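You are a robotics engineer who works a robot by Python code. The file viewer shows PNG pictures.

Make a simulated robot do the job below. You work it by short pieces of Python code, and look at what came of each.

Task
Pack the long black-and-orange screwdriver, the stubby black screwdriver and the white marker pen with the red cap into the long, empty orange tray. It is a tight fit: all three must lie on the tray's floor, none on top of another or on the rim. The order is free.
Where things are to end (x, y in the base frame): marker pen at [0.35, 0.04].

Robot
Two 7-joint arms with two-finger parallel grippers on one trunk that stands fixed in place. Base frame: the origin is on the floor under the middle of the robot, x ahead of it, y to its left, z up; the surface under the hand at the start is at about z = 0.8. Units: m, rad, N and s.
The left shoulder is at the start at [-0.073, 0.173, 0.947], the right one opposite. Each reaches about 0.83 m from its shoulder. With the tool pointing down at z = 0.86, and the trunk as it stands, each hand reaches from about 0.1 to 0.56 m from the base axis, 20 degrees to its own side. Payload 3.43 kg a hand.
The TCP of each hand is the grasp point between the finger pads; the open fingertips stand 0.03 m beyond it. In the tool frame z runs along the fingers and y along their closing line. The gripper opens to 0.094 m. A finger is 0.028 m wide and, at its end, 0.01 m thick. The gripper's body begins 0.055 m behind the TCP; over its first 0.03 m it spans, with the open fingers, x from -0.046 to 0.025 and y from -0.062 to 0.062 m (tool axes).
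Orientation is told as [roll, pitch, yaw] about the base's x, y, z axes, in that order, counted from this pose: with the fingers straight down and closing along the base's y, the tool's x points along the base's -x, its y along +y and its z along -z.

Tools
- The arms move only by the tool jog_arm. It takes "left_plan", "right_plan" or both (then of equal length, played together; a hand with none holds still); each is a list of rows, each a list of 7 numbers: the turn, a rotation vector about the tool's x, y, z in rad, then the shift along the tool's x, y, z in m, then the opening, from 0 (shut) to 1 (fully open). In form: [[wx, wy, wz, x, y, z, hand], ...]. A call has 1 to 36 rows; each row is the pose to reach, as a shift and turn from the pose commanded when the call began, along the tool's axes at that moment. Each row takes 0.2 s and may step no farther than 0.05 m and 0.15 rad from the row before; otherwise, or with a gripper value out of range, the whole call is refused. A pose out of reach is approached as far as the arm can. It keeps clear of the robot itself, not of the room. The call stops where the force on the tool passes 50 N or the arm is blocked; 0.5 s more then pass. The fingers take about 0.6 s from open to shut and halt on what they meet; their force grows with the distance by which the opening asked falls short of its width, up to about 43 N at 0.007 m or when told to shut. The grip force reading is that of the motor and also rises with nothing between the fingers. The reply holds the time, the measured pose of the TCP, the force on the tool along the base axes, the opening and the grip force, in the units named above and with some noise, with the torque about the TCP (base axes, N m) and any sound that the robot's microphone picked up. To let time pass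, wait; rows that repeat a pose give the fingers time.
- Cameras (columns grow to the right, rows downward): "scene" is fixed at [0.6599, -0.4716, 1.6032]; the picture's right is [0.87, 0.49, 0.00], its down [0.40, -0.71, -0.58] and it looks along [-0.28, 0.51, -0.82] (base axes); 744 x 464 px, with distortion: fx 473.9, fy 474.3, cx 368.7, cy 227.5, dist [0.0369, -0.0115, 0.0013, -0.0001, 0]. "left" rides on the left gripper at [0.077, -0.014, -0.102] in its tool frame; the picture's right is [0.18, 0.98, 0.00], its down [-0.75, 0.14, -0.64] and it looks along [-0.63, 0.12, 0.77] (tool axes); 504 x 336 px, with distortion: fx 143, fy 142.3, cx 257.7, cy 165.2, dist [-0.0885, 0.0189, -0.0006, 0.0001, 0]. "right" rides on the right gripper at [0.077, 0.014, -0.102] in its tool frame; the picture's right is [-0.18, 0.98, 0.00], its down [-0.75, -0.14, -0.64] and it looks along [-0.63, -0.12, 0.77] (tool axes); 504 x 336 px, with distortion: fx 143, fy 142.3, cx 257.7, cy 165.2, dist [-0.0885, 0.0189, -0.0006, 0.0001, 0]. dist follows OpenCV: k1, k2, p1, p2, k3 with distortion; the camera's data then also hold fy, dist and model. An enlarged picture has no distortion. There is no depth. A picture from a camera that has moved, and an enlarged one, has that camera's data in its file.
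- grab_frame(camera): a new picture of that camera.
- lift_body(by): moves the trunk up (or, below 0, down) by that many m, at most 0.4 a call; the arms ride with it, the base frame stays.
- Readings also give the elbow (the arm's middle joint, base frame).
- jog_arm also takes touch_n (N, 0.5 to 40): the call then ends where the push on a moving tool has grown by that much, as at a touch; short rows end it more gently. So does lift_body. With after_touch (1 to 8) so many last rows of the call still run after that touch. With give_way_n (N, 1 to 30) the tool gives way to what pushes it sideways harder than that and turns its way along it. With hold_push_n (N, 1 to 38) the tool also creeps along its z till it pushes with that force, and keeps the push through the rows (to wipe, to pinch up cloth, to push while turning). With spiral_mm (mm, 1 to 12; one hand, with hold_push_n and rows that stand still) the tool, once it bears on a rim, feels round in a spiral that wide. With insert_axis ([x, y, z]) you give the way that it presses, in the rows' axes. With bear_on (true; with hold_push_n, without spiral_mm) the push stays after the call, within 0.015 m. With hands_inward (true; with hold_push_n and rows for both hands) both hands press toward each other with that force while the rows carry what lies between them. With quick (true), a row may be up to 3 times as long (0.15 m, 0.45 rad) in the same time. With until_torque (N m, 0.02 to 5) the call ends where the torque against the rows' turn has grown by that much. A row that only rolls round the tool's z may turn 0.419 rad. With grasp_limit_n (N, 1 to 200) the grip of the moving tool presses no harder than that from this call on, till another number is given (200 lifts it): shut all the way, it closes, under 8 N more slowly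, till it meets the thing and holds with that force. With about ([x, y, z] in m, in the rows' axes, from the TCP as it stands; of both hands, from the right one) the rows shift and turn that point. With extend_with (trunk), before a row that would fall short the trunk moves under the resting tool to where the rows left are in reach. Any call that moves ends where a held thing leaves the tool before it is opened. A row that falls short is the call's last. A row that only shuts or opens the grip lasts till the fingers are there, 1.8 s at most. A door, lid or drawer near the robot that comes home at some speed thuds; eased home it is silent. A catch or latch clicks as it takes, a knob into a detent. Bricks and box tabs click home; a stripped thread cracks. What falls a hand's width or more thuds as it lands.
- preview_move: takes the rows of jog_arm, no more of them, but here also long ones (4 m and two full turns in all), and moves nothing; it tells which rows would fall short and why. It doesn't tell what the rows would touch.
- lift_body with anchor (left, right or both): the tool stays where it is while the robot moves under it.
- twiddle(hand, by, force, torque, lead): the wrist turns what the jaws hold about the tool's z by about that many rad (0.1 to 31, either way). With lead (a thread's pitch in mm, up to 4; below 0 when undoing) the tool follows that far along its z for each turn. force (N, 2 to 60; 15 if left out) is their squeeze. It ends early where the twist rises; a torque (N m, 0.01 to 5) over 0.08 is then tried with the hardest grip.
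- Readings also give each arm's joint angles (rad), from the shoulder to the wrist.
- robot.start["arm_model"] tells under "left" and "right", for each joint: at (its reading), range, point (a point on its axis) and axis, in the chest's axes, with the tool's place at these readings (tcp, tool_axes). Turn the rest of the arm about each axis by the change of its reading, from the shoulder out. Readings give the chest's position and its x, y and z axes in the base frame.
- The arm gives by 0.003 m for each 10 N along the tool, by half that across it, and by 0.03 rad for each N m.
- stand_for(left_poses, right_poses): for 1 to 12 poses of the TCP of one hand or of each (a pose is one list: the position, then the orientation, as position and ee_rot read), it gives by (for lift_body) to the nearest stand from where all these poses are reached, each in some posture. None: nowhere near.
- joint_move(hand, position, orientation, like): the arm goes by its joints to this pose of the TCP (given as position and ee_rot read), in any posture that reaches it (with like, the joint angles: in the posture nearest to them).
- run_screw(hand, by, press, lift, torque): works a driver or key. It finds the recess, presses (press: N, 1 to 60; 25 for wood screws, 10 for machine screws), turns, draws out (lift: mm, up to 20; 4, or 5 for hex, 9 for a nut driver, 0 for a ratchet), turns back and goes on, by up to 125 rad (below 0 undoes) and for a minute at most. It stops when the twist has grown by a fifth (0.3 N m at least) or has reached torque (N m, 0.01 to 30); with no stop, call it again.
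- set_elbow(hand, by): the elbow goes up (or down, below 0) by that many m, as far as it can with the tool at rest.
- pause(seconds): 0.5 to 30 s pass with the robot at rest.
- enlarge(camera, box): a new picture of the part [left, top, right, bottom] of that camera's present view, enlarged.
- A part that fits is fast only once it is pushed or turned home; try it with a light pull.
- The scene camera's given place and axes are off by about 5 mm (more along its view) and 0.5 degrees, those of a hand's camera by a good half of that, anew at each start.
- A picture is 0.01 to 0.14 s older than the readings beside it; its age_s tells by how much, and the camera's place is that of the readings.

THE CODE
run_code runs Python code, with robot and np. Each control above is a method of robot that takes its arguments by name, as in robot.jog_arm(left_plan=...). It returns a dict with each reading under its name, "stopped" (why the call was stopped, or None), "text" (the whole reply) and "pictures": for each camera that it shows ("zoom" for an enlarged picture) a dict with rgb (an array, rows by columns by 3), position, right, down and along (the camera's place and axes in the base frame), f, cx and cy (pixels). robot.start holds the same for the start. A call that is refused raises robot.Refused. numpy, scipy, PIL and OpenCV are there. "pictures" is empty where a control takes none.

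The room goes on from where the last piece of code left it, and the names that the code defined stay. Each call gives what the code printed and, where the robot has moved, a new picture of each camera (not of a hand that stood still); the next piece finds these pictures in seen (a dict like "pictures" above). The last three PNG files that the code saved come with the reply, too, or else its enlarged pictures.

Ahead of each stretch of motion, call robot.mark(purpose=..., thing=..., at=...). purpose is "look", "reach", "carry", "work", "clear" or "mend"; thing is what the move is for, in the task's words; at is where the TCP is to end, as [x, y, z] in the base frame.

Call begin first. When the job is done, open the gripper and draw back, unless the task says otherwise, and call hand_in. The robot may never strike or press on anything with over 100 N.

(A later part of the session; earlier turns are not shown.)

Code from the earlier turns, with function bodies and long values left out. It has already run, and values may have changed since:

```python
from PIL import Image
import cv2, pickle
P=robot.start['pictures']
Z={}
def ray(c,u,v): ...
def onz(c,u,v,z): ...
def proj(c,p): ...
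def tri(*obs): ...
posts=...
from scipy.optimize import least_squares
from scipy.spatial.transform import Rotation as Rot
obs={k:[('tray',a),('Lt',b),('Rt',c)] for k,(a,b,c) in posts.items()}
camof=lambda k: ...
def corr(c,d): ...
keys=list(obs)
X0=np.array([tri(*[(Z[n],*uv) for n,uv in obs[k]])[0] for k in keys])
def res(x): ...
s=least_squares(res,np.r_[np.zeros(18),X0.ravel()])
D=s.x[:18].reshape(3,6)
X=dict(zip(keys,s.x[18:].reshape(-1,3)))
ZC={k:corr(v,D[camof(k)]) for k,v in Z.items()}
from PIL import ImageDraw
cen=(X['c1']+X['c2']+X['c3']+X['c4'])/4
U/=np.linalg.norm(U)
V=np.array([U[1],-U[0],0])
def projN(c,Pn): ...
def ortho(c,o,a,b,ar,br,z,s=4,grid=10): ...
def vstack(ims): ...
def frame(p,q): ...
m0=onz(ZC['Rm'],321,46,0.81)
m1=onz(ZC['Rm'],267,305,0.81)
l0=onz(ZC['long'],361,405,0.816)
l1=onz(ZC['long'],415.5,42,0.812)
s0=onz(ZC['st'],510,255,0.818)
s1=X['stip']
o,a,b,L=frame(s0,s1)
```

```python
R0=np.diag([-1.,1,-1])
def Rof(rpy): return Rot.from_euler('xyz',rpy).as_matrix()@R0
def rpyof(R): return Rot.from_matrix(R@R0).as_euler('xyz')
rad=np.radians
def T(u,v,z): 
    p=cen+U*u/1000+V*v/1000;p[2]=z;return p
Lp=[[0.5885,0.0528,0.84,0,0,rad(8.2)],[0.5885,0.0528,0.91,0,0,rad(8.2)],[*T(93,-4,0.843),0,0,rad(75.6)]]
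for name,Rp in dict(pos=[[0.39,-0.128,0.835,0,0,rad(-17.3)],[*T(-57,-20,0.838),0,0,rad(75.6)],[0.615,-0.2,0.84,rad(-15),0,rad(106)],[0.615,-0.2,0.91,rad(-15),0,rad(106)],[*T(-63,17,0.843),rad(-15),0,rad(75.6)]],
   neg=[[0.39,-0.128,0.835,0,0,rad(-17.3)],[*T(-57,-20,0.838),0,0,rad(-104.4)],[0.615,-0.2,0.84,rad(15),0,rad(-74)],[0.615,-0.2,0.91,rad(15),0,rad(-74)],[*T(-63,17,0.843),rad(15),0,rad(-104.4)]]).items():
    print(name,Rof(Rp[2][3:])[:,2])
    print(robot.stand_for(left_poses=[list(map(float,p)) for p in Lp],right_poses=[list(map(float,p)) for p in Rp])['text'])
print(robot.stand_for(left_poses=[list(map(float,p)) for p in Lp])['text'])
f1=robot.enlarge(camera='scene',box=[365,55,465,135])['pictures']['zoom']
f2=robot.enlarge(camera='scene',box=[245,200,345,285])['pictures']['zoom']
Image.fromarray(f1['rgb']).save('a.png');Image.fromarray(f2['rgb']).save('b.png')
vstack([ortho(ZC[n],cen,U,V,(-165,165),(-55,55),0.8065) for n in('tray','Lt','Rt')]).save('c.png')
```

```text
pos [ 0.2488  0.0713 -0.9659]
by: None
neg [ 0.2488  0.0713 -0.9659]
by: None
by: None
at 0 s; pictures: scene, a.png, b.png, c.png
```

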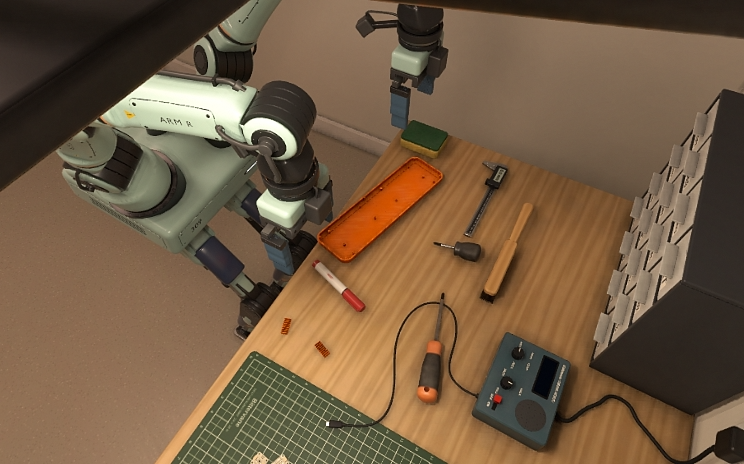

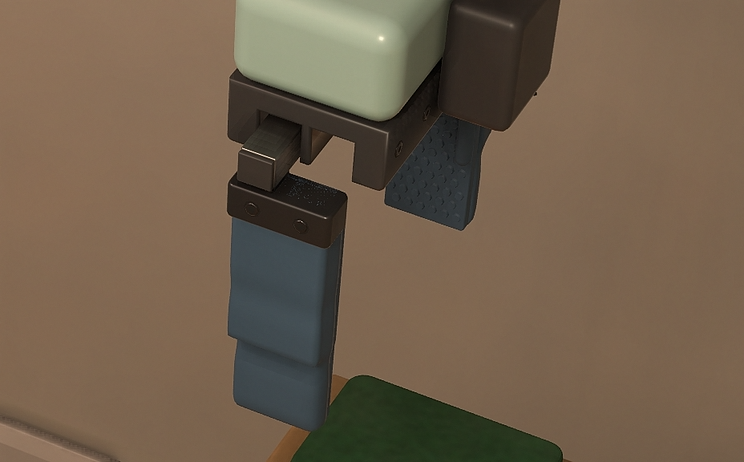

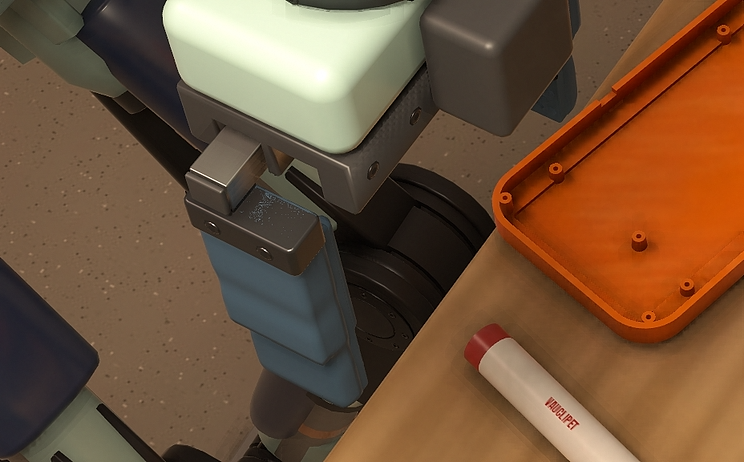

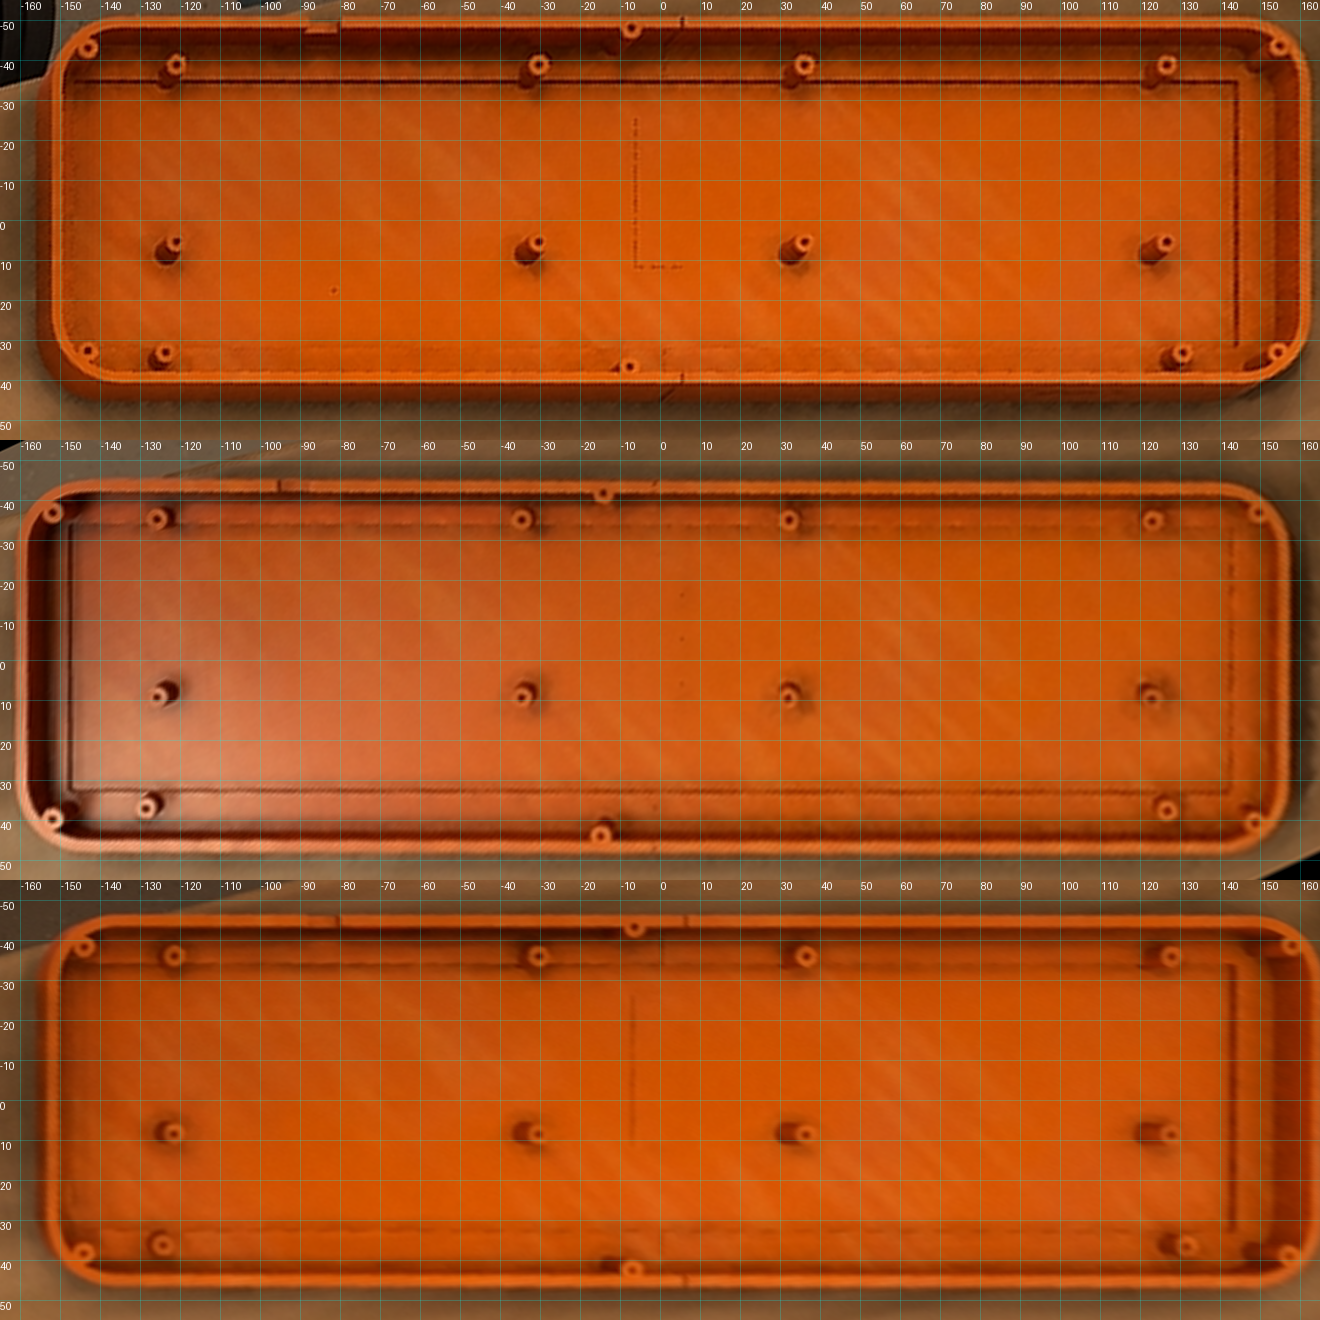

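```python
AM=robot.start['arm_model']
chestP=np.array(robot.start['chest position']);chestA=np.array(robot.start['chest axes'])
def fk(h,q,cp=None,ca=None,full=False):
    cp=chestP if cp is None else cp; ca=chestA if ca is None else ca
    m=AM[h];R=np.eye(3);t=np.zeros(3);pts=[]
    for i in range(7):
        p=np.array(m['point'][i]);ax=np.array(m['axis'][i]);ax=ax/np.linalg.norm(ax)
        pts.append(cp+ca.T@(R@p+t))
        Ri=Rot.from_rotvec(ax*(q[i]-m['at'][i])).as_matrix()
        t=R@(p-Ri@p)+t;R=R@Ri
    P=cp+ca.T@(R@np.array(m['tcp'])+t);Rt=ca.T@R@np.array(m['tool_axes']).T
    return (P,Rt,pts) if full else (P,Rt)
for h in('left','right'):
    P_,R_,pts=fk(h,robot.start[h+'_joint angles'],full=True);print(P_,rpyof(R_));print(np.array(pts))
def lean(R,deg,az):
    # lean tool z toward azimuth az (deg)
    ax=np.array([np.sin(rad(az)),-np.cos(rad(az)),0])
    return Rot.from_rotvec(ax*rad(deg)).as_matrix()@R
def pose(p,R): return [float(x) for x in [*p,*rpyof(R)]]
for d in(5,10,15,20,25,30):
    R=lean(Rof([0,0,rad(8.2)]),d,8.2)
    tip=np.array([0.5885,0.0528,0.811]);p=tip-0.03*R[:,2]
    print('stubby',d,R[:,2],robot.stand_for(left_poses=[pose(p,R),pose(p+[-0.01,0,0.04],R)])['text'])
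for d in(10,15,20,25,30,35,40):
    R=lean(Rof([0,0,rad(106)]),d,16)
    tip=np.array([0.6205,-0.198,0.811]);p=tip-0.03*R[:,2]
    print('long',d,robot.stand_for(right_poses=[pose(p,R),pose(p+[-0.01,0,0.04],R)])['text'])
```

```text
[0.4047 0.1425 1.0601] [ 0.0002 -0.0027  0.0008]
[[-0.0996  0.1184  0.8012]
 [-0.0737  0.1726  0.9475]
 [-0.0246  0.1891  1.0292]
 [ 0.1188  0.2124  1.2054]
 [ 0.2106  0.1988  1.247 ]
 [ 0.4041  0.1425  1.2651]
 [ 0.4043  0.1424  1.1951]]
[ 0.388 -0.185  1.045] [-0.0001  0.0002 -0.0017]
[[-0.0997 -0.12    0.8012]
 [-0.0738 -0.1742  0.9475]
 [-0.0316 -0.2007  1.0304]
 [ 0.0975 -0.2488  1.2126]
 [ 0.1927 -0.238   1.2466]
 [ 0.3879 -0.1849  1.25  ]
 [ 0.388  -0.1849  1.18  ]]
stubby 5 [ 0.0863  0.0124 -0.9962] by: None
stubby 10 [ 0.1719  0.0248 -0.9848] by: 0.1
stubby 15 [ 0.2562  0.0369 -0.9659] by: 0.1
stubby 20 [ 0.3385  0.0488 -0.9397] by: 0.1
stubby 25 [ 0.4183  0.0603 -0.9063] by: 0.1
stubby 30 [ 0.4949  0.0713 -0.866 ] by: 0.1
long 10 by: None
long 15 by: 0.1
long 20 by: 0.1
long 25 by: 0.1
long 30 by: 0.1
long 35 by: 0.1
long 40 by: 0.1
at 0 s; pictures: scene
```

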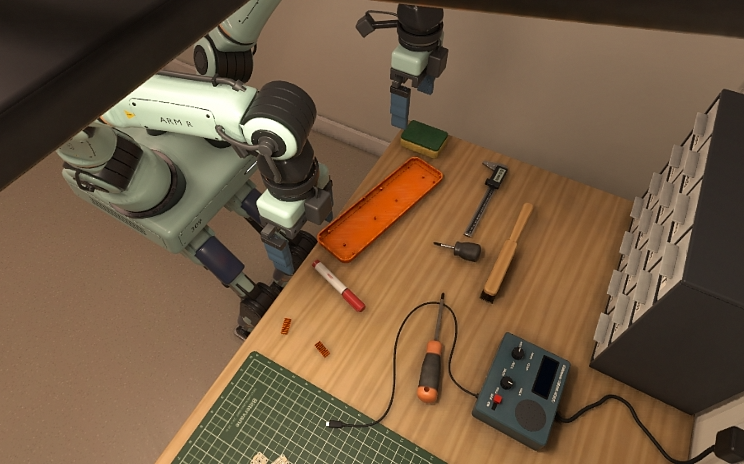

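```python
def sf(**k):
    r=robot.stand_for(**k);return r.get('by',r['text'])
for d in(12,15,18,20):
    out=[]
    for dx in(-0.06,-0.04,-0.02,-0.01,0,0.005,0.01,0.02,0.03):
        R=lean(Rof([0,0,rad(106)]),d,16)
        tip=np.array([0.6205+dx,-0.198,0.811]);p=tip-0.03*R[:,2]
        out.append((dx,sf(right_poses=[pose(p,R)])))
    print('long',d,out)
for d in(10,15,20):
    out=[]
    for dx in(-0.06,-0.04,-0.02,-0.01,0,0.01,0.02,0.03):
        R=lean(Rof([0,0,rad(8.2)]),d,8.2)
        tip=np.array([0.5885+dx,0.0528,0.811]);p=tip-0.03*R[:,2]
        out.append((dx,sf(left_poses=[pose(p,R)])))
    print('stubby',d,out)
def rowsto(P0,Rc,poses,g):
    return [[*map(float,Rot.from_matrix(Rc.T@R).as_rotvec()),*map(float,Rc.T@(np.array(p)-P0)),float(g)] for p,R in poses]
PR=np.array(robot.start['right_position']);RR=Rof(robot.start['right_ee_rot'])
PL=np.array(robot.start['left_position']);RL=Rof(robot.start['left_ee_rot'])
for yaw in(106,-74):
  for d in(15,25):
    R=lean(Rof([0,0,rad(yaw)]),d,16);p=np.array([0.6205,-0.198,0.811])-0.03*R[:,2]
    print(yaw,d,robot.preview_move(right_plan=rowsto(PR,RR,[(p,R)],0.5))['text'])
for d in(15,20,25):
    R=lean(Rof([0,0,rad(8.2)]),d,8.2);p=np.array([0.5885,0.0528,0.811])-0.03*R[:,2]
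    print(d,robot.preview_move(left_plan=rowsto(PL,RL,[(p,R)],0.5))['text'])
```

```text
long 12 [(-0.06, 0.1), (-0.04, 0.1), (-0.02, 0.1), (-0.01, None), (0, None), (0.005, None), (0.01, None), (0.02, None), (0.03, None)]
long 15 [(-0.06, 0.1), (-0.04, 0.1), (-0.02, 0.1), (-0.01, 0.1), (0, 0.1), (0.005, None), (0.01, None), (0.02, None), (0.03, None)]
long 18 [(-0.06, 0.1), (-0.04, 0.1), (-0.02, 0.1), (-0.01, 0.1), (0, 0.1), (0.005, 0.1), (0.01, 0.1), (0.02, None), (0.03, None)]
long 20 [(-0.06, 0.1), (-0.04, 0.1), (-0.02, 0.1), (-0.01, 0.1), (0, 0.1), (0.005, 0.1), (0.01, 0.1), (0.02, None), (0.03, None)]
stubby 10 [(-0.06, 0.1), (-0.04, 0.1), (-0.02, 0.1), (-0.01, 0.1), (0, 0.1), (0.01, None), (0.02, None), (0.03, None)]
stubby 15 [(-0.06, 0.1), (-0.04, 0.1), (-0.02, 0.1), (-0.01, 0.1), (0, 0.1), (0.01, 0.1), (0.02, 0.1), (0.03, None)]
stubby 20 [(-0.06, 0.1), (-0.04, 0.1), (-0.02, 0.1), (-0.01, 0.1), (0, 0.1), (0.01, 0.1), (0.02, 0.1), (0.03, 0.1)]
106 15 right hand would fall short: row 1 (row 1: the arm is stretched; short by 0.032 m and 0.192 rad; the last pose is in reach with the trunk moved by 0.05 m; with extend_with the robot looks for a place from which the rows are in reach)
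106 25 every row is in reach
-74 15 right hand would fall short: row 1 (row 1: the arm is stretched; short by 0.039 m and 0.157 rad; the last pose is in reach with the trunk moved by 0.05 m; with extend_with the robot looks for a place from which the rows are in reach)
-74 25 every row is in reach
15 every row is in reach
20 every row is in reach
25 every row is in reach
at 0 s; pictures: scene
```

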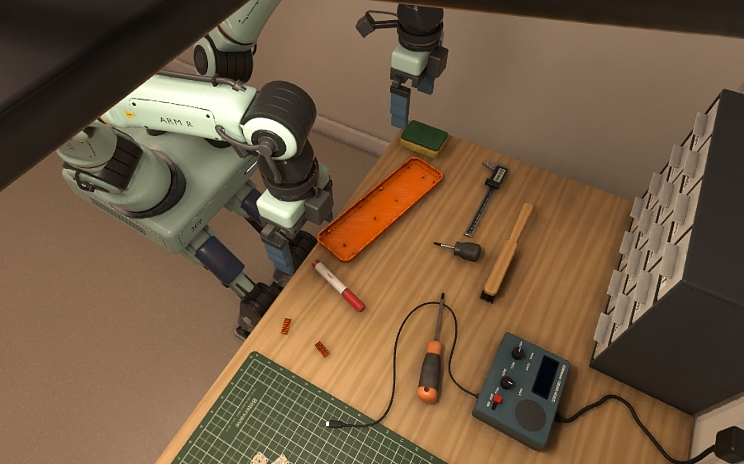

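```python
ua=np.degrees(np.arctan2(U[1],U[0]))
# stubby
Rs_pick=lean(Rof([0,0,rad(8.2)]),15,8.2)
Gs=np.array([0.5885,0.0528,0.8187])
Ps_pick=Gs+Rs_pick[:,2]*(0.008-0.03)
Rs_pl=lean(Rof([0,0,rad(ua+2)]),15,ua+2)
Ps_pl=T(93,-4,0.8222)+Rs_pl[:,2]*(0.008-0.03)
# marker
om,am,bm,_=frame(m0,m1)
Rm_pick=Rof([0,0,np.arctan2(am[1],am[0])]);Gm=om+am*0.056;Gm[2]=0.8095
Pm_pick=Gm+Rm_pick[:,2]*(0.005-0.03)
Rm_pl=Rof([0,0,rad(ua)]);Pm_pl=T(-57,-20,0.8125)+Rm_pl[:,2]*(0.005-0.03)
# long
ol,al,bl,_=frame(l0,l1)
Gl=ol+al*0.052-bl*0.0012;Gl[2]=0.8158
Rl_pick=lean(Rof([0,0,rad(105.7)]),15,15.7);Pl_pick=Gl+Rl_pick[:,2]*(0.005-0.03)
Rl_pl=lean(Rof([0,0,rad(ua-1.5)]),15,ua-91.5);Pl_pl=T(-61,20.7,0.8193)+Rl_pl[:,2]*(0.005-0.03)
up=np.array([0,0,1.])
print(Ps_pick,Ps_pl,Pm_pick,Pm_pl,Pl_pick,Pl_pl)
print(sf(left_poses=[pose(Ps_pick,Rs_pick),pose(Ps_pick-0.05*Rs_pick[:,2],Rs_pick),pose(Ps_pl,Rs_pl)],
  right_poses=[pose(Pm_pick,Rm_pick),pose(Pm_pl,Rm_pl),pose(Pl_pick,Rl_pick),pose(Pl_pick-0.05*Rl_pick[:,2],Rl_pick),pose(Pl_pl,Rl_pl)]))
```

```text
[0.5829 0.052  0.84  ] [0.4033 0.1608 0.8435] [ 0.3896 -0.1281  0.8345] [0.3517 0.0251 0.8375] [ 0.614  -0.1981  0.8399] [0.3839 0.0128 0.8434]
None
at 0 s; pictures: scene
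```

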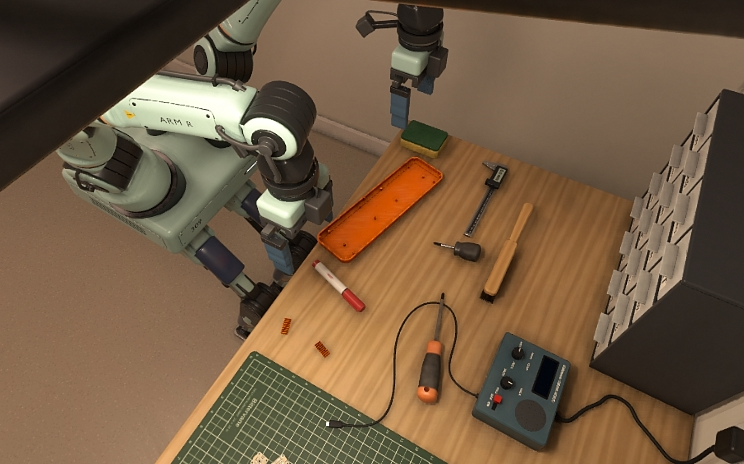

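```python
for n,p,R in[('sp',Ps_pick,Rs_pick),('sp+',Ps_pick-0.05*Rs_pick[:,2],Rs_pick),('spl',Ps_pl,Rs_pl)]:
    print(n,sf(left_poses=[pose(p,R)]),robot.preview_move(left_plan=rowsto(PL,RL,[(p,R)],0.5))['text'])
for n,p,R in[('mp',Pm_pick,Rm_pick),('mpl',Pm_pl,Rm_pl),('lp',Pl_pick,Rl_pick),('lp+',Pl_pick-0.05*Rl_pick[:,2],Rl_pick),('lpl',Pl_pl,Rl_pl)]:
    print(n,sf(right_poses=[pose(p,R)]),robot.preview_move(right_plan=rowsto(PR,RR,[(p,R)],0.5))['text'])
for d in(15,16,17,18,20,22):
    R=lean(Rof([0,0,rad(105.7)]),d,15.7);p=Gl+R[:,2]*(0.005-0.03)
    print(d,sf(right_poses=[pose(p,R)]),robot.preview_move(right_plan=rowsto(PR,RR,[(p,R)],0.5))['text'])
```

```text
sp 0.1 every row is in reach
sp+ 0.1 every row is in reach
spl 0.0 every row is in reach
mp 0.0 every row is in reach
mpl 0.0 every row is in reach
lp None right hand would fall short: row 1 (row 1: the arm is stretched; short by 0.032 m and 0.192 rad; the last pose is in reach with the trunk moved by 0.05 m; with extend_with the robot looks for a place from which the rows are in reach)
lp+ 0.1 right hand would fall short: row 1 (row 1: the arm is stretched; short by 0.027 m and 0.175 rad; the last pose is in reach with the trunk moved by 0.05 m; with extend_with the robot looks for a place from which the rows are in reach)
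lpl 0.0 every row is in reach
15 None right hand would fall short: row 1 (row 1: the arm is stretched; short by 0.032 m and 0.192 rad; the last pose is in reach with the trunk moved by 0.05 m; with extend_with the robot looks for a place from which the rows are in reach)
16 0.1 right hand would fall short: row 1 (row 1: the arm is stretched; short by 0.025 m and 0.14 rad; the last pose is in reach with the trunk moved by 0.05 m; with extend_with the robot looks for a place from which the rows are in reach)
17 0.1 right hand would fall short: row 1 (row 1: the arm is stretched; short by 0.02 m and 0.122 rad; the last pose is in reach with the trunk moved by 0.05 m; with extend_with the robot looks for a place from which the rows are in reach)
18 0.1 right hand would fall short: row 1 (row 1: the arm is stretched; short by 0.012 m and 0.07 rad; the last pose is in reach with the trunk moved by 0.05 m; with extend_with the robot looks for a place from which the rows are in reach)
20 0.1 every row is in reach
22 0.1 every row is in reach
at 0 s; pictures: scene
```

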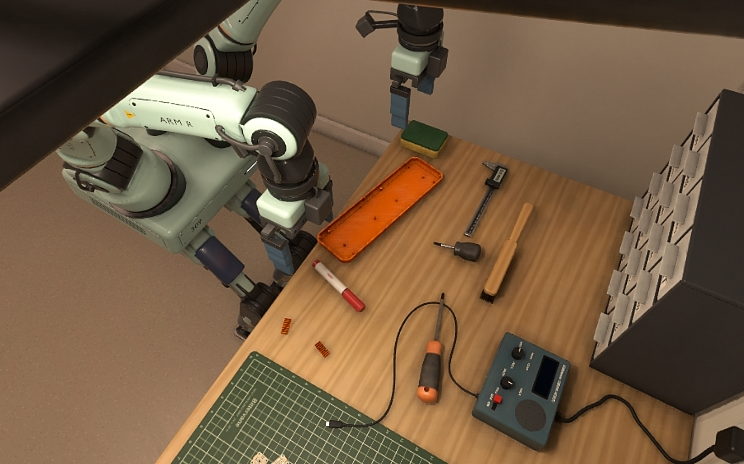

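```python
robot.mark(purpose='reach',thing='stubby black screwdriver',at=[float(x) for x in Ps_pick])
r=robot.lift_body(by=0.1,anchor='both');print(r['text'])
last=r
PR=np.array(r['right_position']);RR=Rof(r['right_ee_rot'])
PL=np.array(r['left_position']);RL=Rof(r['left_ee_rot'])
for d in(10,12,14,15,16):
    R=lean(Rof([0,0,rad(105.7)]),d,15.7);p=Gl+R[:,2]*(0.005-0.03)
    print(d,robot.preview_move(right_plan=rowsto(PR,RR,[(p,R)],0.5))['text'])
for d in(5,7,10,12):
    R=lean(Rof([0,0,rad(8.2)]),d,8.2);p=Gs+R[:,2]*(0.008-0.03)
    print(d,robot.preview_move(left_plan=rowsto(PL,RL,[(p,R)],0.5))['text'])
```

```text
clock: 2.3
left_position: [0.4054, 0.1428, 1.0582]
left_ee_rot: [0.0, -0.001, 0.0]
left_ft_force: [0.7, -0.5, -0.5]
left_ft_torque: [0.0, 0.0, -0.01]
left_gripper_width: 0.0943
left_grasp_force: 0.0
left_joint angles: [-0.335, 0.332, -0.086, 1.6, -0.354, 1.234, 0.361]
left_elbow: [0.1293, 0.2323, 1.3283]
right_position: [0.3884, -0.1844, 1.0439]
right_ee_rot: [0.0, 0.0, 0.0]
right_ft_force: [-0.4, 0.5, 0.4]
right_ft_torque: [-0.03, -0.01, -0.01]
right_gripper_width: 0.0939
right_grasp_force: 0.1
right_joint angles: [-0.103, 0.257, 0.086, 1.707, -0.412, 1.187, 0.33]
right_elbow: [0.1112, -0.263, 1.3316]
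trunk travel left (down, up): [-0.325, 0.01]
chest position: [-0.0591, 0.0003, 1.055]
chest axes: [[0.9962, 0.0, -0.0871], [0.0, 1.0, 0.0], [0.0871, 0.0, 0.9962]]
10 every row is in reach
12 every row is in reach
14 every row is in reach
15 every row is in reach
16 every row is in reach
5 every row is in reach
7 every row is in reach
10 every row is in reach
12 every row is in reach
at 2 s; pictures: scene
```

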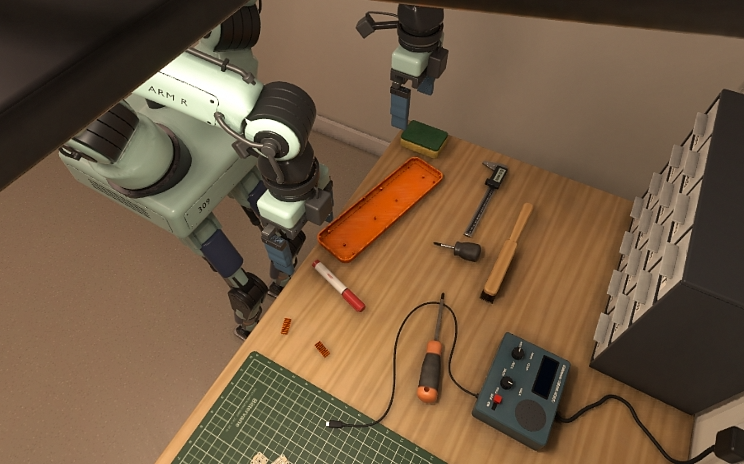

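```python
from scipy.spatial.transform import Slerp
CMD={'left':[PL.copy(),RL.copy(),1.0],'right':[PR.copy(),RR.copy(),1.0]}
W=0.094
def meas(h,r=None):
    r=r or last;return np.array(r[h+'_position']),Rof(r[h+'_ee_rot'])
def path(h,ctrl,R1,g1=None,vmax=0.04,wmax=0.13,rspan=(0,1),gspan=(0,0.7),nmin=3):
    """Bezier path from the commanded pose through control points, eased at both ends"""
    P0,Rc,g0=CMD[h];g1=g0 if g1 is None else g1
    C=np.array([P0]+[np.array(c,float) for c in ctrl]);t=np.linspace(0,1,400)
    from scipy.special import comb
    n=len(C)-1;B=sum(comb(n,i)*((1-t)**(n-i)*t**i)[:,None]*C[i] for i in range(n+1))
    sl=np.r_[0,np.cumsum(np.linalg.norm(np.diff(B,axis=0),axis=1))];f=sl/sl[-1] if sl[-1]>1e-6 else t
    rv=Rot.from_matrix(Rc.T@R1).as_rotvec()
    sp=lambda x,s:np.clip((x-s[0])/(s[1]-s[0]),0,1)
    fr=sp(f,rspan);fr=0.6*fr+0.4*fr*fr*(3-2*fr)
    cost=np.r_[0,np.cumsum(np.maximum(np.diff(sl)/vmax,np.diff(fr)*np.linalg.norm(rv)/wmax)+1e-9)]
    N=max(nmin,int(np.ceil(cost[-1]))+2)
    w=np.minimum(1,np.minimum(np.arange(1,N+1)/2.0,np.arange(N,0,-1)/2.0*0.8));c=np.cumsum(w)/w.sum()*cost[-1]
    out=[]
    for ci in c:
        p=np.array([np.interp(ci,cost,B[:,k]) for k in range(3)])
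        out.append((p,Rc@Rot.from_rotvec(rv*np.interp(ci,cost,fr)).as_matrix(),g0+(g1-g0)*sp(ci/cost[-1],gspan)))
    return out
def rows(h,seq):
    P0,Rc,_=CMD[h]
    return [[*map(float,Rot.from_matrix(Rc.T@R).as_rotvec()),*map(float,Rc.T@(p-P0)),float(np.clip(g,0,1))] for p,R,g in seq]
def run(h,seq,check=True,**kw):
    global last
    rw=rows(h,seq)
    if check:
        t=robot.preview_move(**{h+'_plan':rw})['text']
        if 'every row is in reach' not in t: print('NOT RUN',t);return None
    r=robot.jog_arm(**{h+'_plan':rw},**kw);last=r
    if r['stopped']: CMD[h]=[*meas(h,r),seq[-1][2]]
    else: CMD[h]=[seq[-1][0].copy(),seq[-1][1].copy(),seq[-1][2]]
    p,R=meas(h,r)
    print(len(rw),'rows; stopped',r['stopped'],'| pos',p,'err mm',(p-seq[-1][0])*1000,'rot err',Rot.from_matrix(R@seq[-1][1].T).as_rotvec(),'| F',r[h+'_ft_force'],'T',r[h+'_ft_torque'],'w',r[h+'_gripper_width'],'grip',r[h+'_grasp_force'],'q',r[h+'_joint angles'])
    extra=[l for l in r['text'].split('\n') if not l.startswith(('left_','right_','chest','trunk','clock'))]
    if extra: print(extra)
    return r
Rs_pick=lean(Rof([0,0,rad(8.2)]),10,8.2)
Ps_pick=Gs+Rs_pick[:,2]*(0.008-0.03)
pre=Ps_pick-0.05*Rs_pick[:,2]
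robot.mark(purpose='reach',thing='stubby black screwdriver',at=[float(x) for x in Ps_pick])
r=run('left',path('left',[pre-0.08*Rs_pick[:,2],pre],Rs_pick,0.056/W))
```

```text
9 rows; stopped None | pos [0.5766 0.0514 0.892 ] err mm [0.4748 0.3832 2.3938] rot err [-0.0012  0.0014 -0.0003] | F [0.1, 0.4, -0.1] T [0.0, 0.03, 0.02] w 0.056 grip 0.0 q [-0.312, 1.056, -0.124, 0.934, -0.368, 1.018, 0.531]
["left joints allow a turn about the tool's z of: [3.84, -2.793]"]
at 5 s; pictures: scene, left
```

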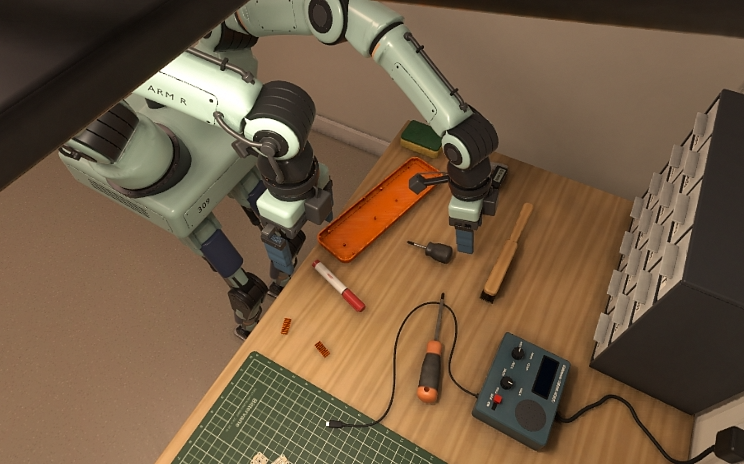

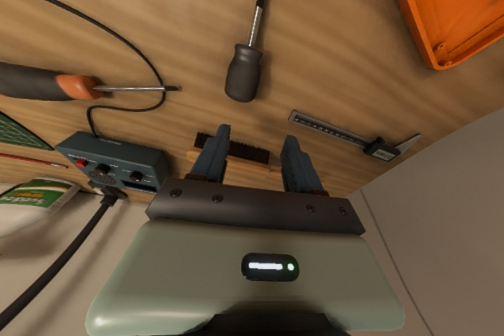

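```python
def zoomc(cam,box):
    z=robot.enlarge(camera=cam,box=box)['pictures']['zoom']
    return corr(z,D[0]) if cam=='scene' else z
s_a=seen['scene']
Z2={}
Z2['st']=zoomc('scene',[385,215,485,285])
Z2['Ls']=zoomc('left',[185,0,315,115])
s_b=robot.grab_frame(camera='scene')['pictures']['scene']
df=lambda a,b:np.clip(np.abs(cv2.GaussianBlur(a['rgb'].astype(float)-b['rgb'].astype(float),(3,3),0))*4,0,255).astype(np.uint8)
vstack([Image.fromarray(df(P['scene'],s_b)),Image.fromarray(df(s_a,s_b))]).save('c.png')
Image.fromarray(Z2['st']['rgb']).save('a.png');Image.fromarray(Z2['Ls']['rgb']).resize((1008,664),Image.BICUBIC).save('b.png')
print({a:b for a,b in Z2['Ls'].items() if a!='rgb'},Z2['Ls']['rgb'].shape)
```

```text
{'position': array([0.4881, 0.025 , 0.9771]), 'right': array([-0.3201,  0.9468, -0.0314]), 'down': array([0.6045, 0.2297, 0.7628]), 'along': array([ 0.7295,  0.2252, -0.6459]), 'f': 356.3, 'cx': 273.5, 'cy': 458.7, 'age_s': 0.048} (332, 504, 3)
at 5 s; pictures: c.png, a.png, b.png
```

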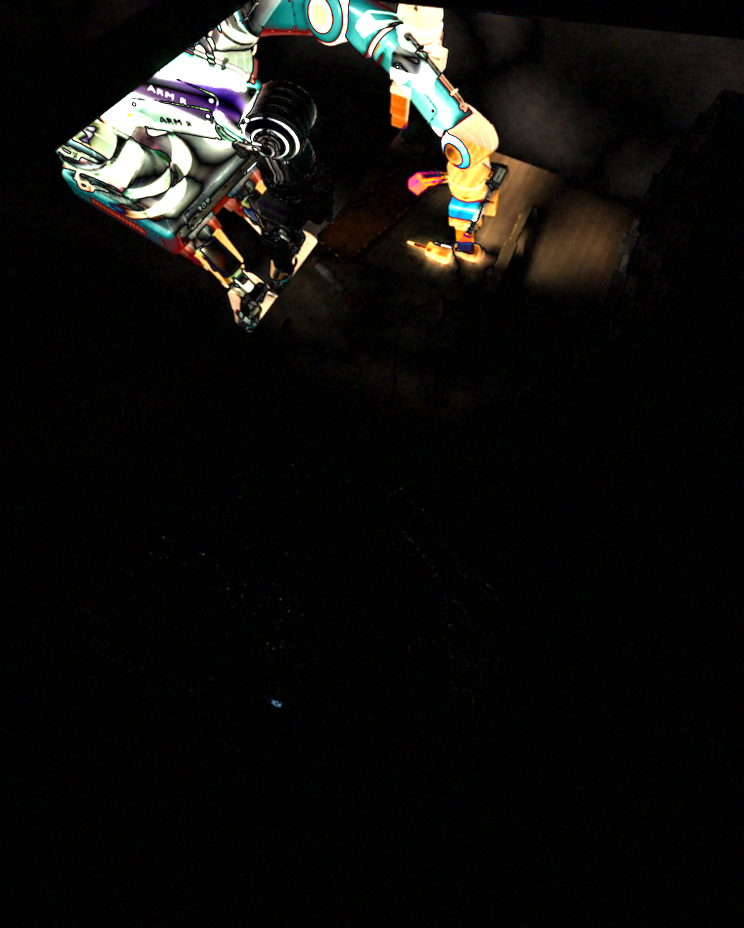

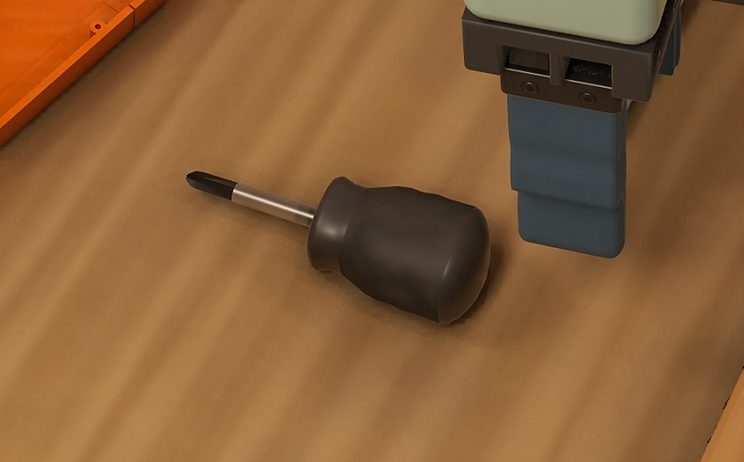

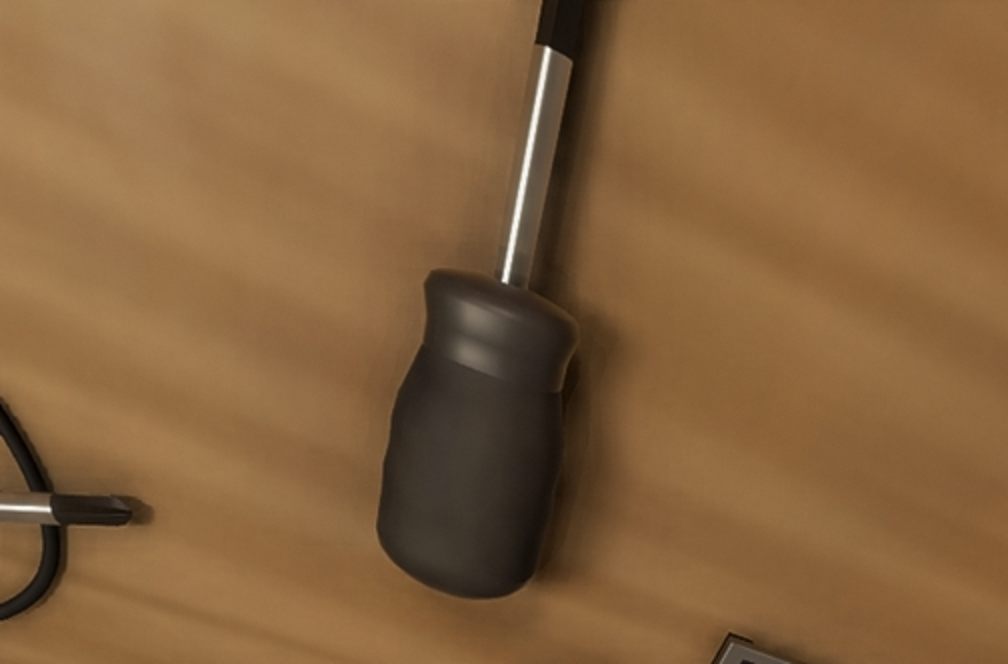

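```python
p1,e1=tri((Z2['st'],234,191),(Z2['Ls'],555/2,53/2));p2,e2=tri((Z2['st'],313,217),(Z2['Ls'],514/2,283/2))
print(p1,e1,p2,e2)
tip=onz(Z2['st'],186,178,0.8088);butt=onz(Z2['st'],488,272,0.821);print(tip,butt)
os_,as_,bs_,Ls_=frame(butt,tip);print(as_,np.degrees(np.arctan2(as_[1],as_[0])),Ls_)
vstack([ortho(Z2[n],os_,as_,bs_,(-20,100),(-30,30),0.818,s=7) for n in('st','Ls')]).save('c.png')
for n in('st','Ls'): print(n,(Z2[n]['position']-os_)@as_,(Z2[n]['position']-os_)@bs_,Z2[n]['position'][2]-0.818)
```

```text
[0.4862 0.0201 0.8127] [0.0012, 0.0012] [0.5118 0.0215 0.8162] [0.0016, 0.0016]
[0.4693 0.0194 0.8088] [0.5643 0.0251 0.821 ]
[-0.9982 -0.0594  0.    ] -176.59223595401056 0.09516943190629559
st -0.06390011064975189 -0.5045779196426816 0.7848232529013456
Ls 0.07607360953397599 0.004469136222238404 0.15910000000000002
at 5 s; pictures: c.png
```

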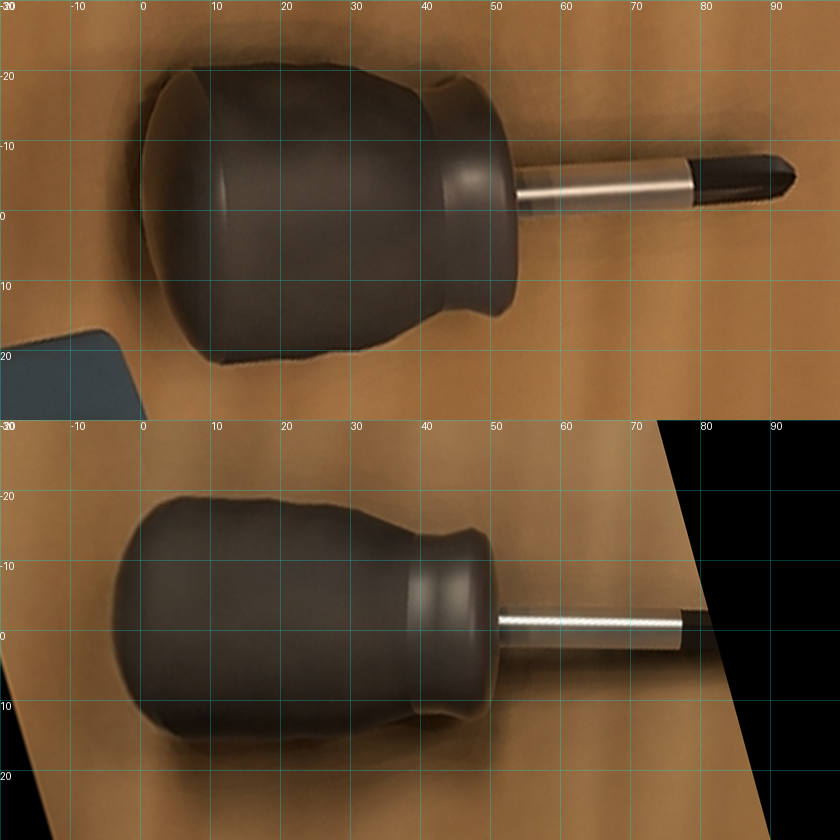

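```python
Gs=os_+as_*0.021-bs_*0.0013;Gs[2]=0.819
Rs_pick=lean(Rof([0,0,rad(2.1)]),8,2.1)
Ps_pick=Gs+Rs_pick[:,2]*(0.008-0.03);print(Ps_pick)
CMD['left'][0]=CMD['left'][0]+np.array([0.0004,0.0002,0.0015])
robot.mark(purpose='reach',thing='stubby black screwdriver',at=[float(x) for x in Ps_pick])
zz=Rs_pick[:,2]
r=run('left',path('left',[Ps_pick-0.052*zz,Ps_pick-0.04*zz,Ps_pick],Rs_pick,vmax=0.025,rspan=(0,0.6)))
a=zoomc('left',[185,50,335,170]);b=zoomc('scene',[385,200,485,285])
```

```text
[0.5404 0.0224 0.8408]
6 rows; stopped None | pos [0.538  0.0214 0.8404] err mm [-2.3594 -1.0025 -0.3859] rot err [ 0.     -0.0004 -0.0007] | F [0.4, 0.6, 0.2] T [0.03, -0.01, 0.0] w 0.056 grip 0.2 q [-0.347, 1.054, -0.122, 1.147, -0.394, 0.857, 0.539]
["left joints allow a turn about the tool's z of: [3.84, -3.142]"]
at 6 s; pictures: scene, left, 155_zoom.png, 156_zoom.png
```

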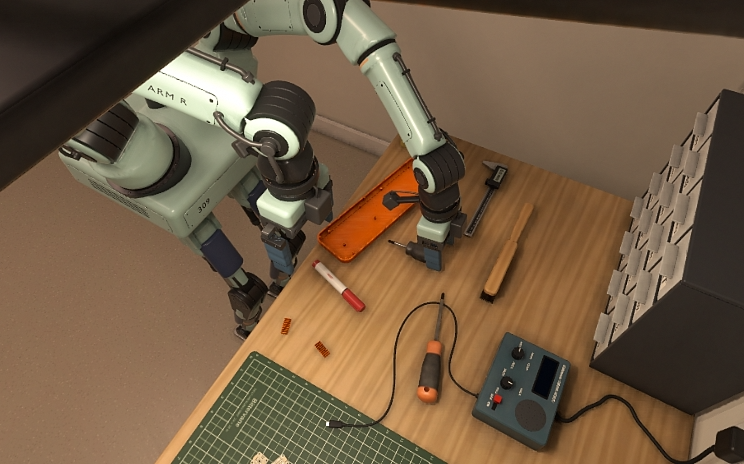

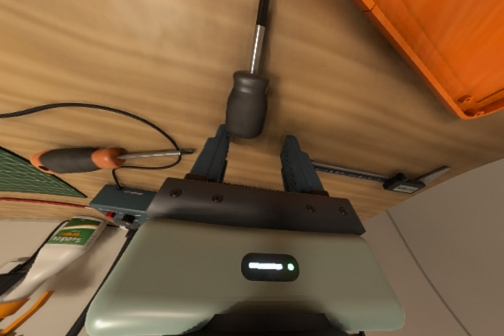

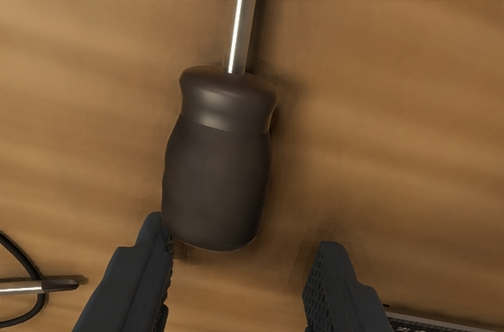

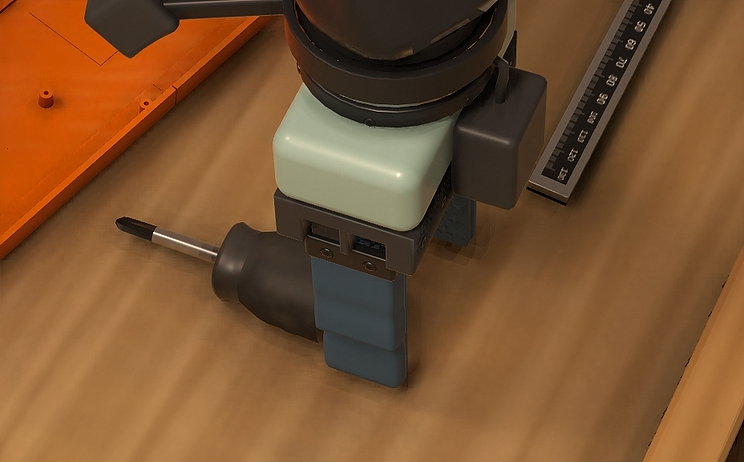

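```python
print(last['clock'],last['text'])
a0=zoomc('left',[185,0,335,150]);b0=zoomc('scene',[375,215,475,285])
r=robot.pause(seconds=1.0);last=r;print(r['clock'],r['left_position'],r['left_ft_force'])
a1=zoomc('left',[185,0,335,150]);b1=zoomc('scene',[375,215,475,285])
vstack([Image.fromarray(np.hstack([a0['rgb'],a1['rgb'],df(a0,a1)]))]).save('a.png')
vstack([Image.fromarray(np.hstack([b0['rgb'],b1['rgb']]))]).save('b.png')
vstack([ortho(c,os_,as_,bs_,(-20,150),(-40,40),0.818,s=6) for c in(b1,a1)]).save('c.png')
```

```text
6.4 clock: 6.4
left_position: [0.538, 0.0214, 0.8404]
left_ee_rot: [0.0, -0.14, 0.036]
left_ft_force: [0.4, 0.6, 0.2]
left_ft_torque: [0.03, -0.01, 0.0]
left_gripper_width: 0.056
left_grasp_force: 0.2
left_joint angles: [-0.347, 1.054, -0.122, 1.147, -0.394, 0.857, 0.539]
left_elbow: [0.2649, 0.1255, 1.1798]
right_position: [0.3895, -0.183, 1.0443]
right_ee_rot: [0.0, 0.0, 0.0]
right_ft_force: [0.6, 0.3, -0.3]
right_ft_torque: [0.01, 0.01, 0.01]
right_gripper_width: 0.0939
right_grasp_force: 0.0
right_joint angles: [-0.105, 0.257, 0.086, 1.705, -0.412, 1.189, 0.33]
right_elbow: [0.1111, -0.2636, 1.3299]
left joints allow a turn about the tool's z of: [3.84, -3.142]
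trunk travel left (down, up): [-0.325, 0.01]
chest position: [-0.0587, -0.0008, 1.0547]
chest axes: [[0.9962, 0.0, -0.0868], [0.0, 1.0, 0.0], [0.0868, 0.0, 0.9962]]
7.4 [0.538, 0.0213, 0.8402] [-0.2, 0.3, -0.4]
at 7 s; pictures: scene, a.png, b.png, c.png
```

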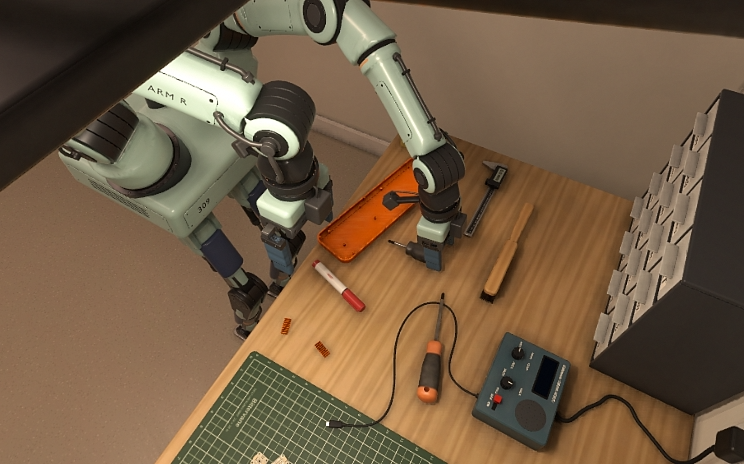

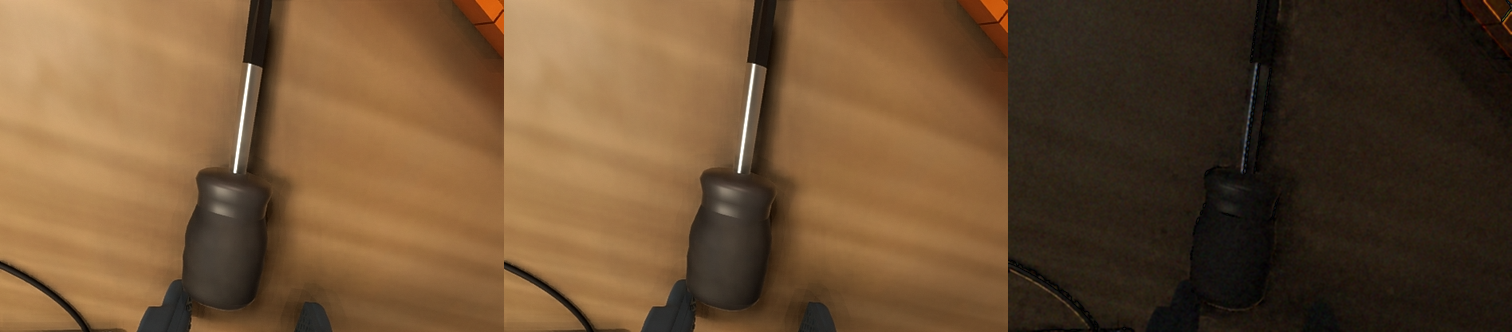

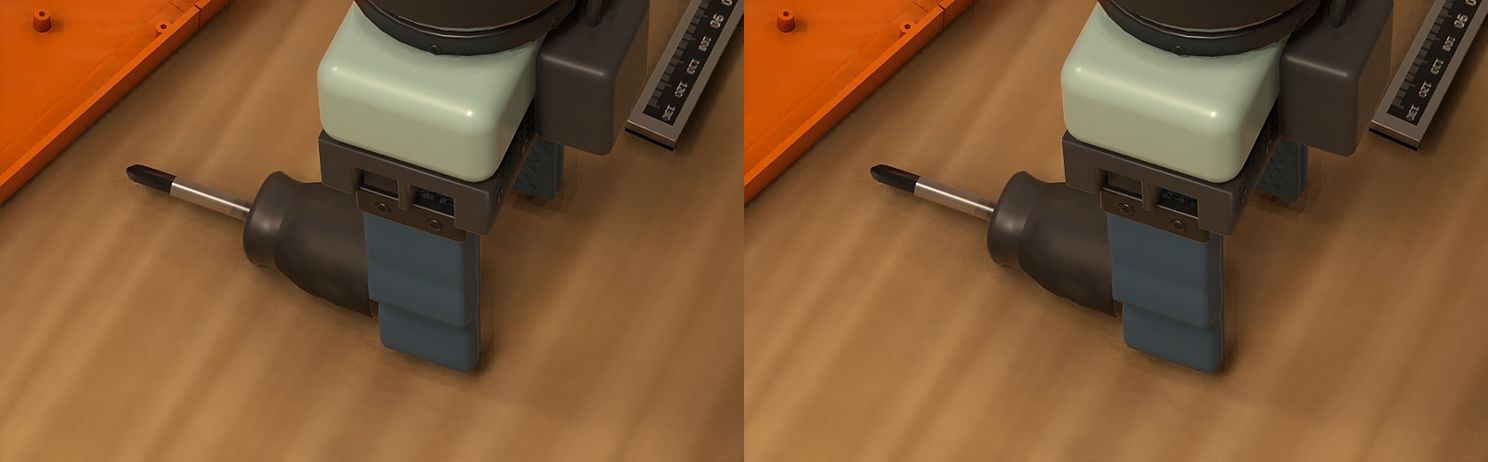

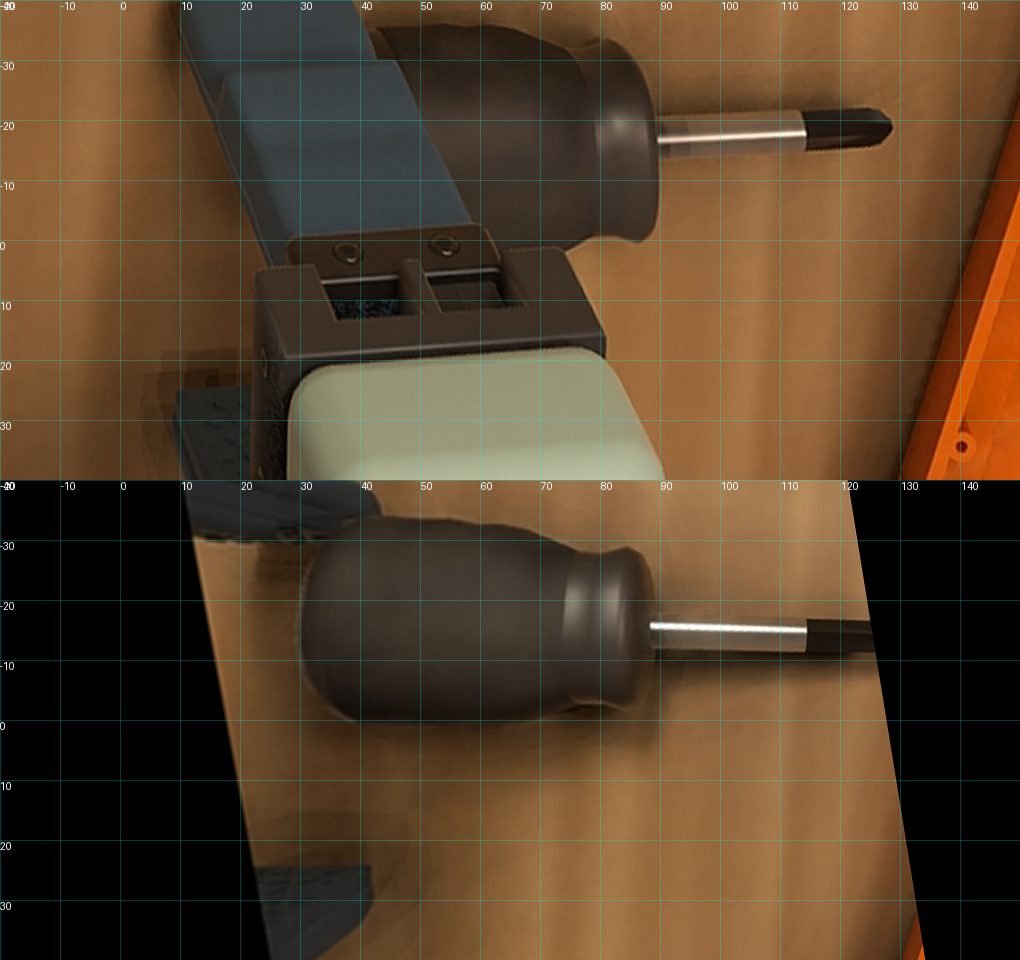

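```python
Gs=os_+as_*0.0555-bs_*0.0163;Gs[2]=0.819
Rs_pick=lean(Rof([0,0,rad(1.6)]),8,1.6)
Ps_pick=Gs+Rs_pick[:,2]*(0.008-0.03);print(Gs,Ps_pick)
CMD['left'][0]=meas('left')[0]
robot.mark(purpose='mend',thing='stubby black screwdriver',at=[float(x) for x in Ps_pick])
p0=CMD['left'][0]
r=run('left',path('left',[p0-bs_*0.015+as_*0.003,Ps_pick],Rs_pick,vmax=0.02))
a=zoomc('left',[185,50,335,170])
```

```text
[0.5099 0.0055 0.819 ] [0.5068 0.0054 0.8408]
4 rows; stopped None | pos [0.5083 0.0059 0.8407] err mm [ 1.4888  0.495  -0.0859] rot err [ 0.0001 -0.0024  0.0001] | F [-0.5, -1.2, 0.0] T [0.01, 0.0, 0.0] w 0.056 grip 0.1 q [-0.408, 0.995, -0.145, 1.307, -0.41, 0.777, 0.611]
["left joints allow a turn about the tool's z of: [4.014, -3.142]"]
at 9 s; pictures: scene, left, 166_zoom.png
```

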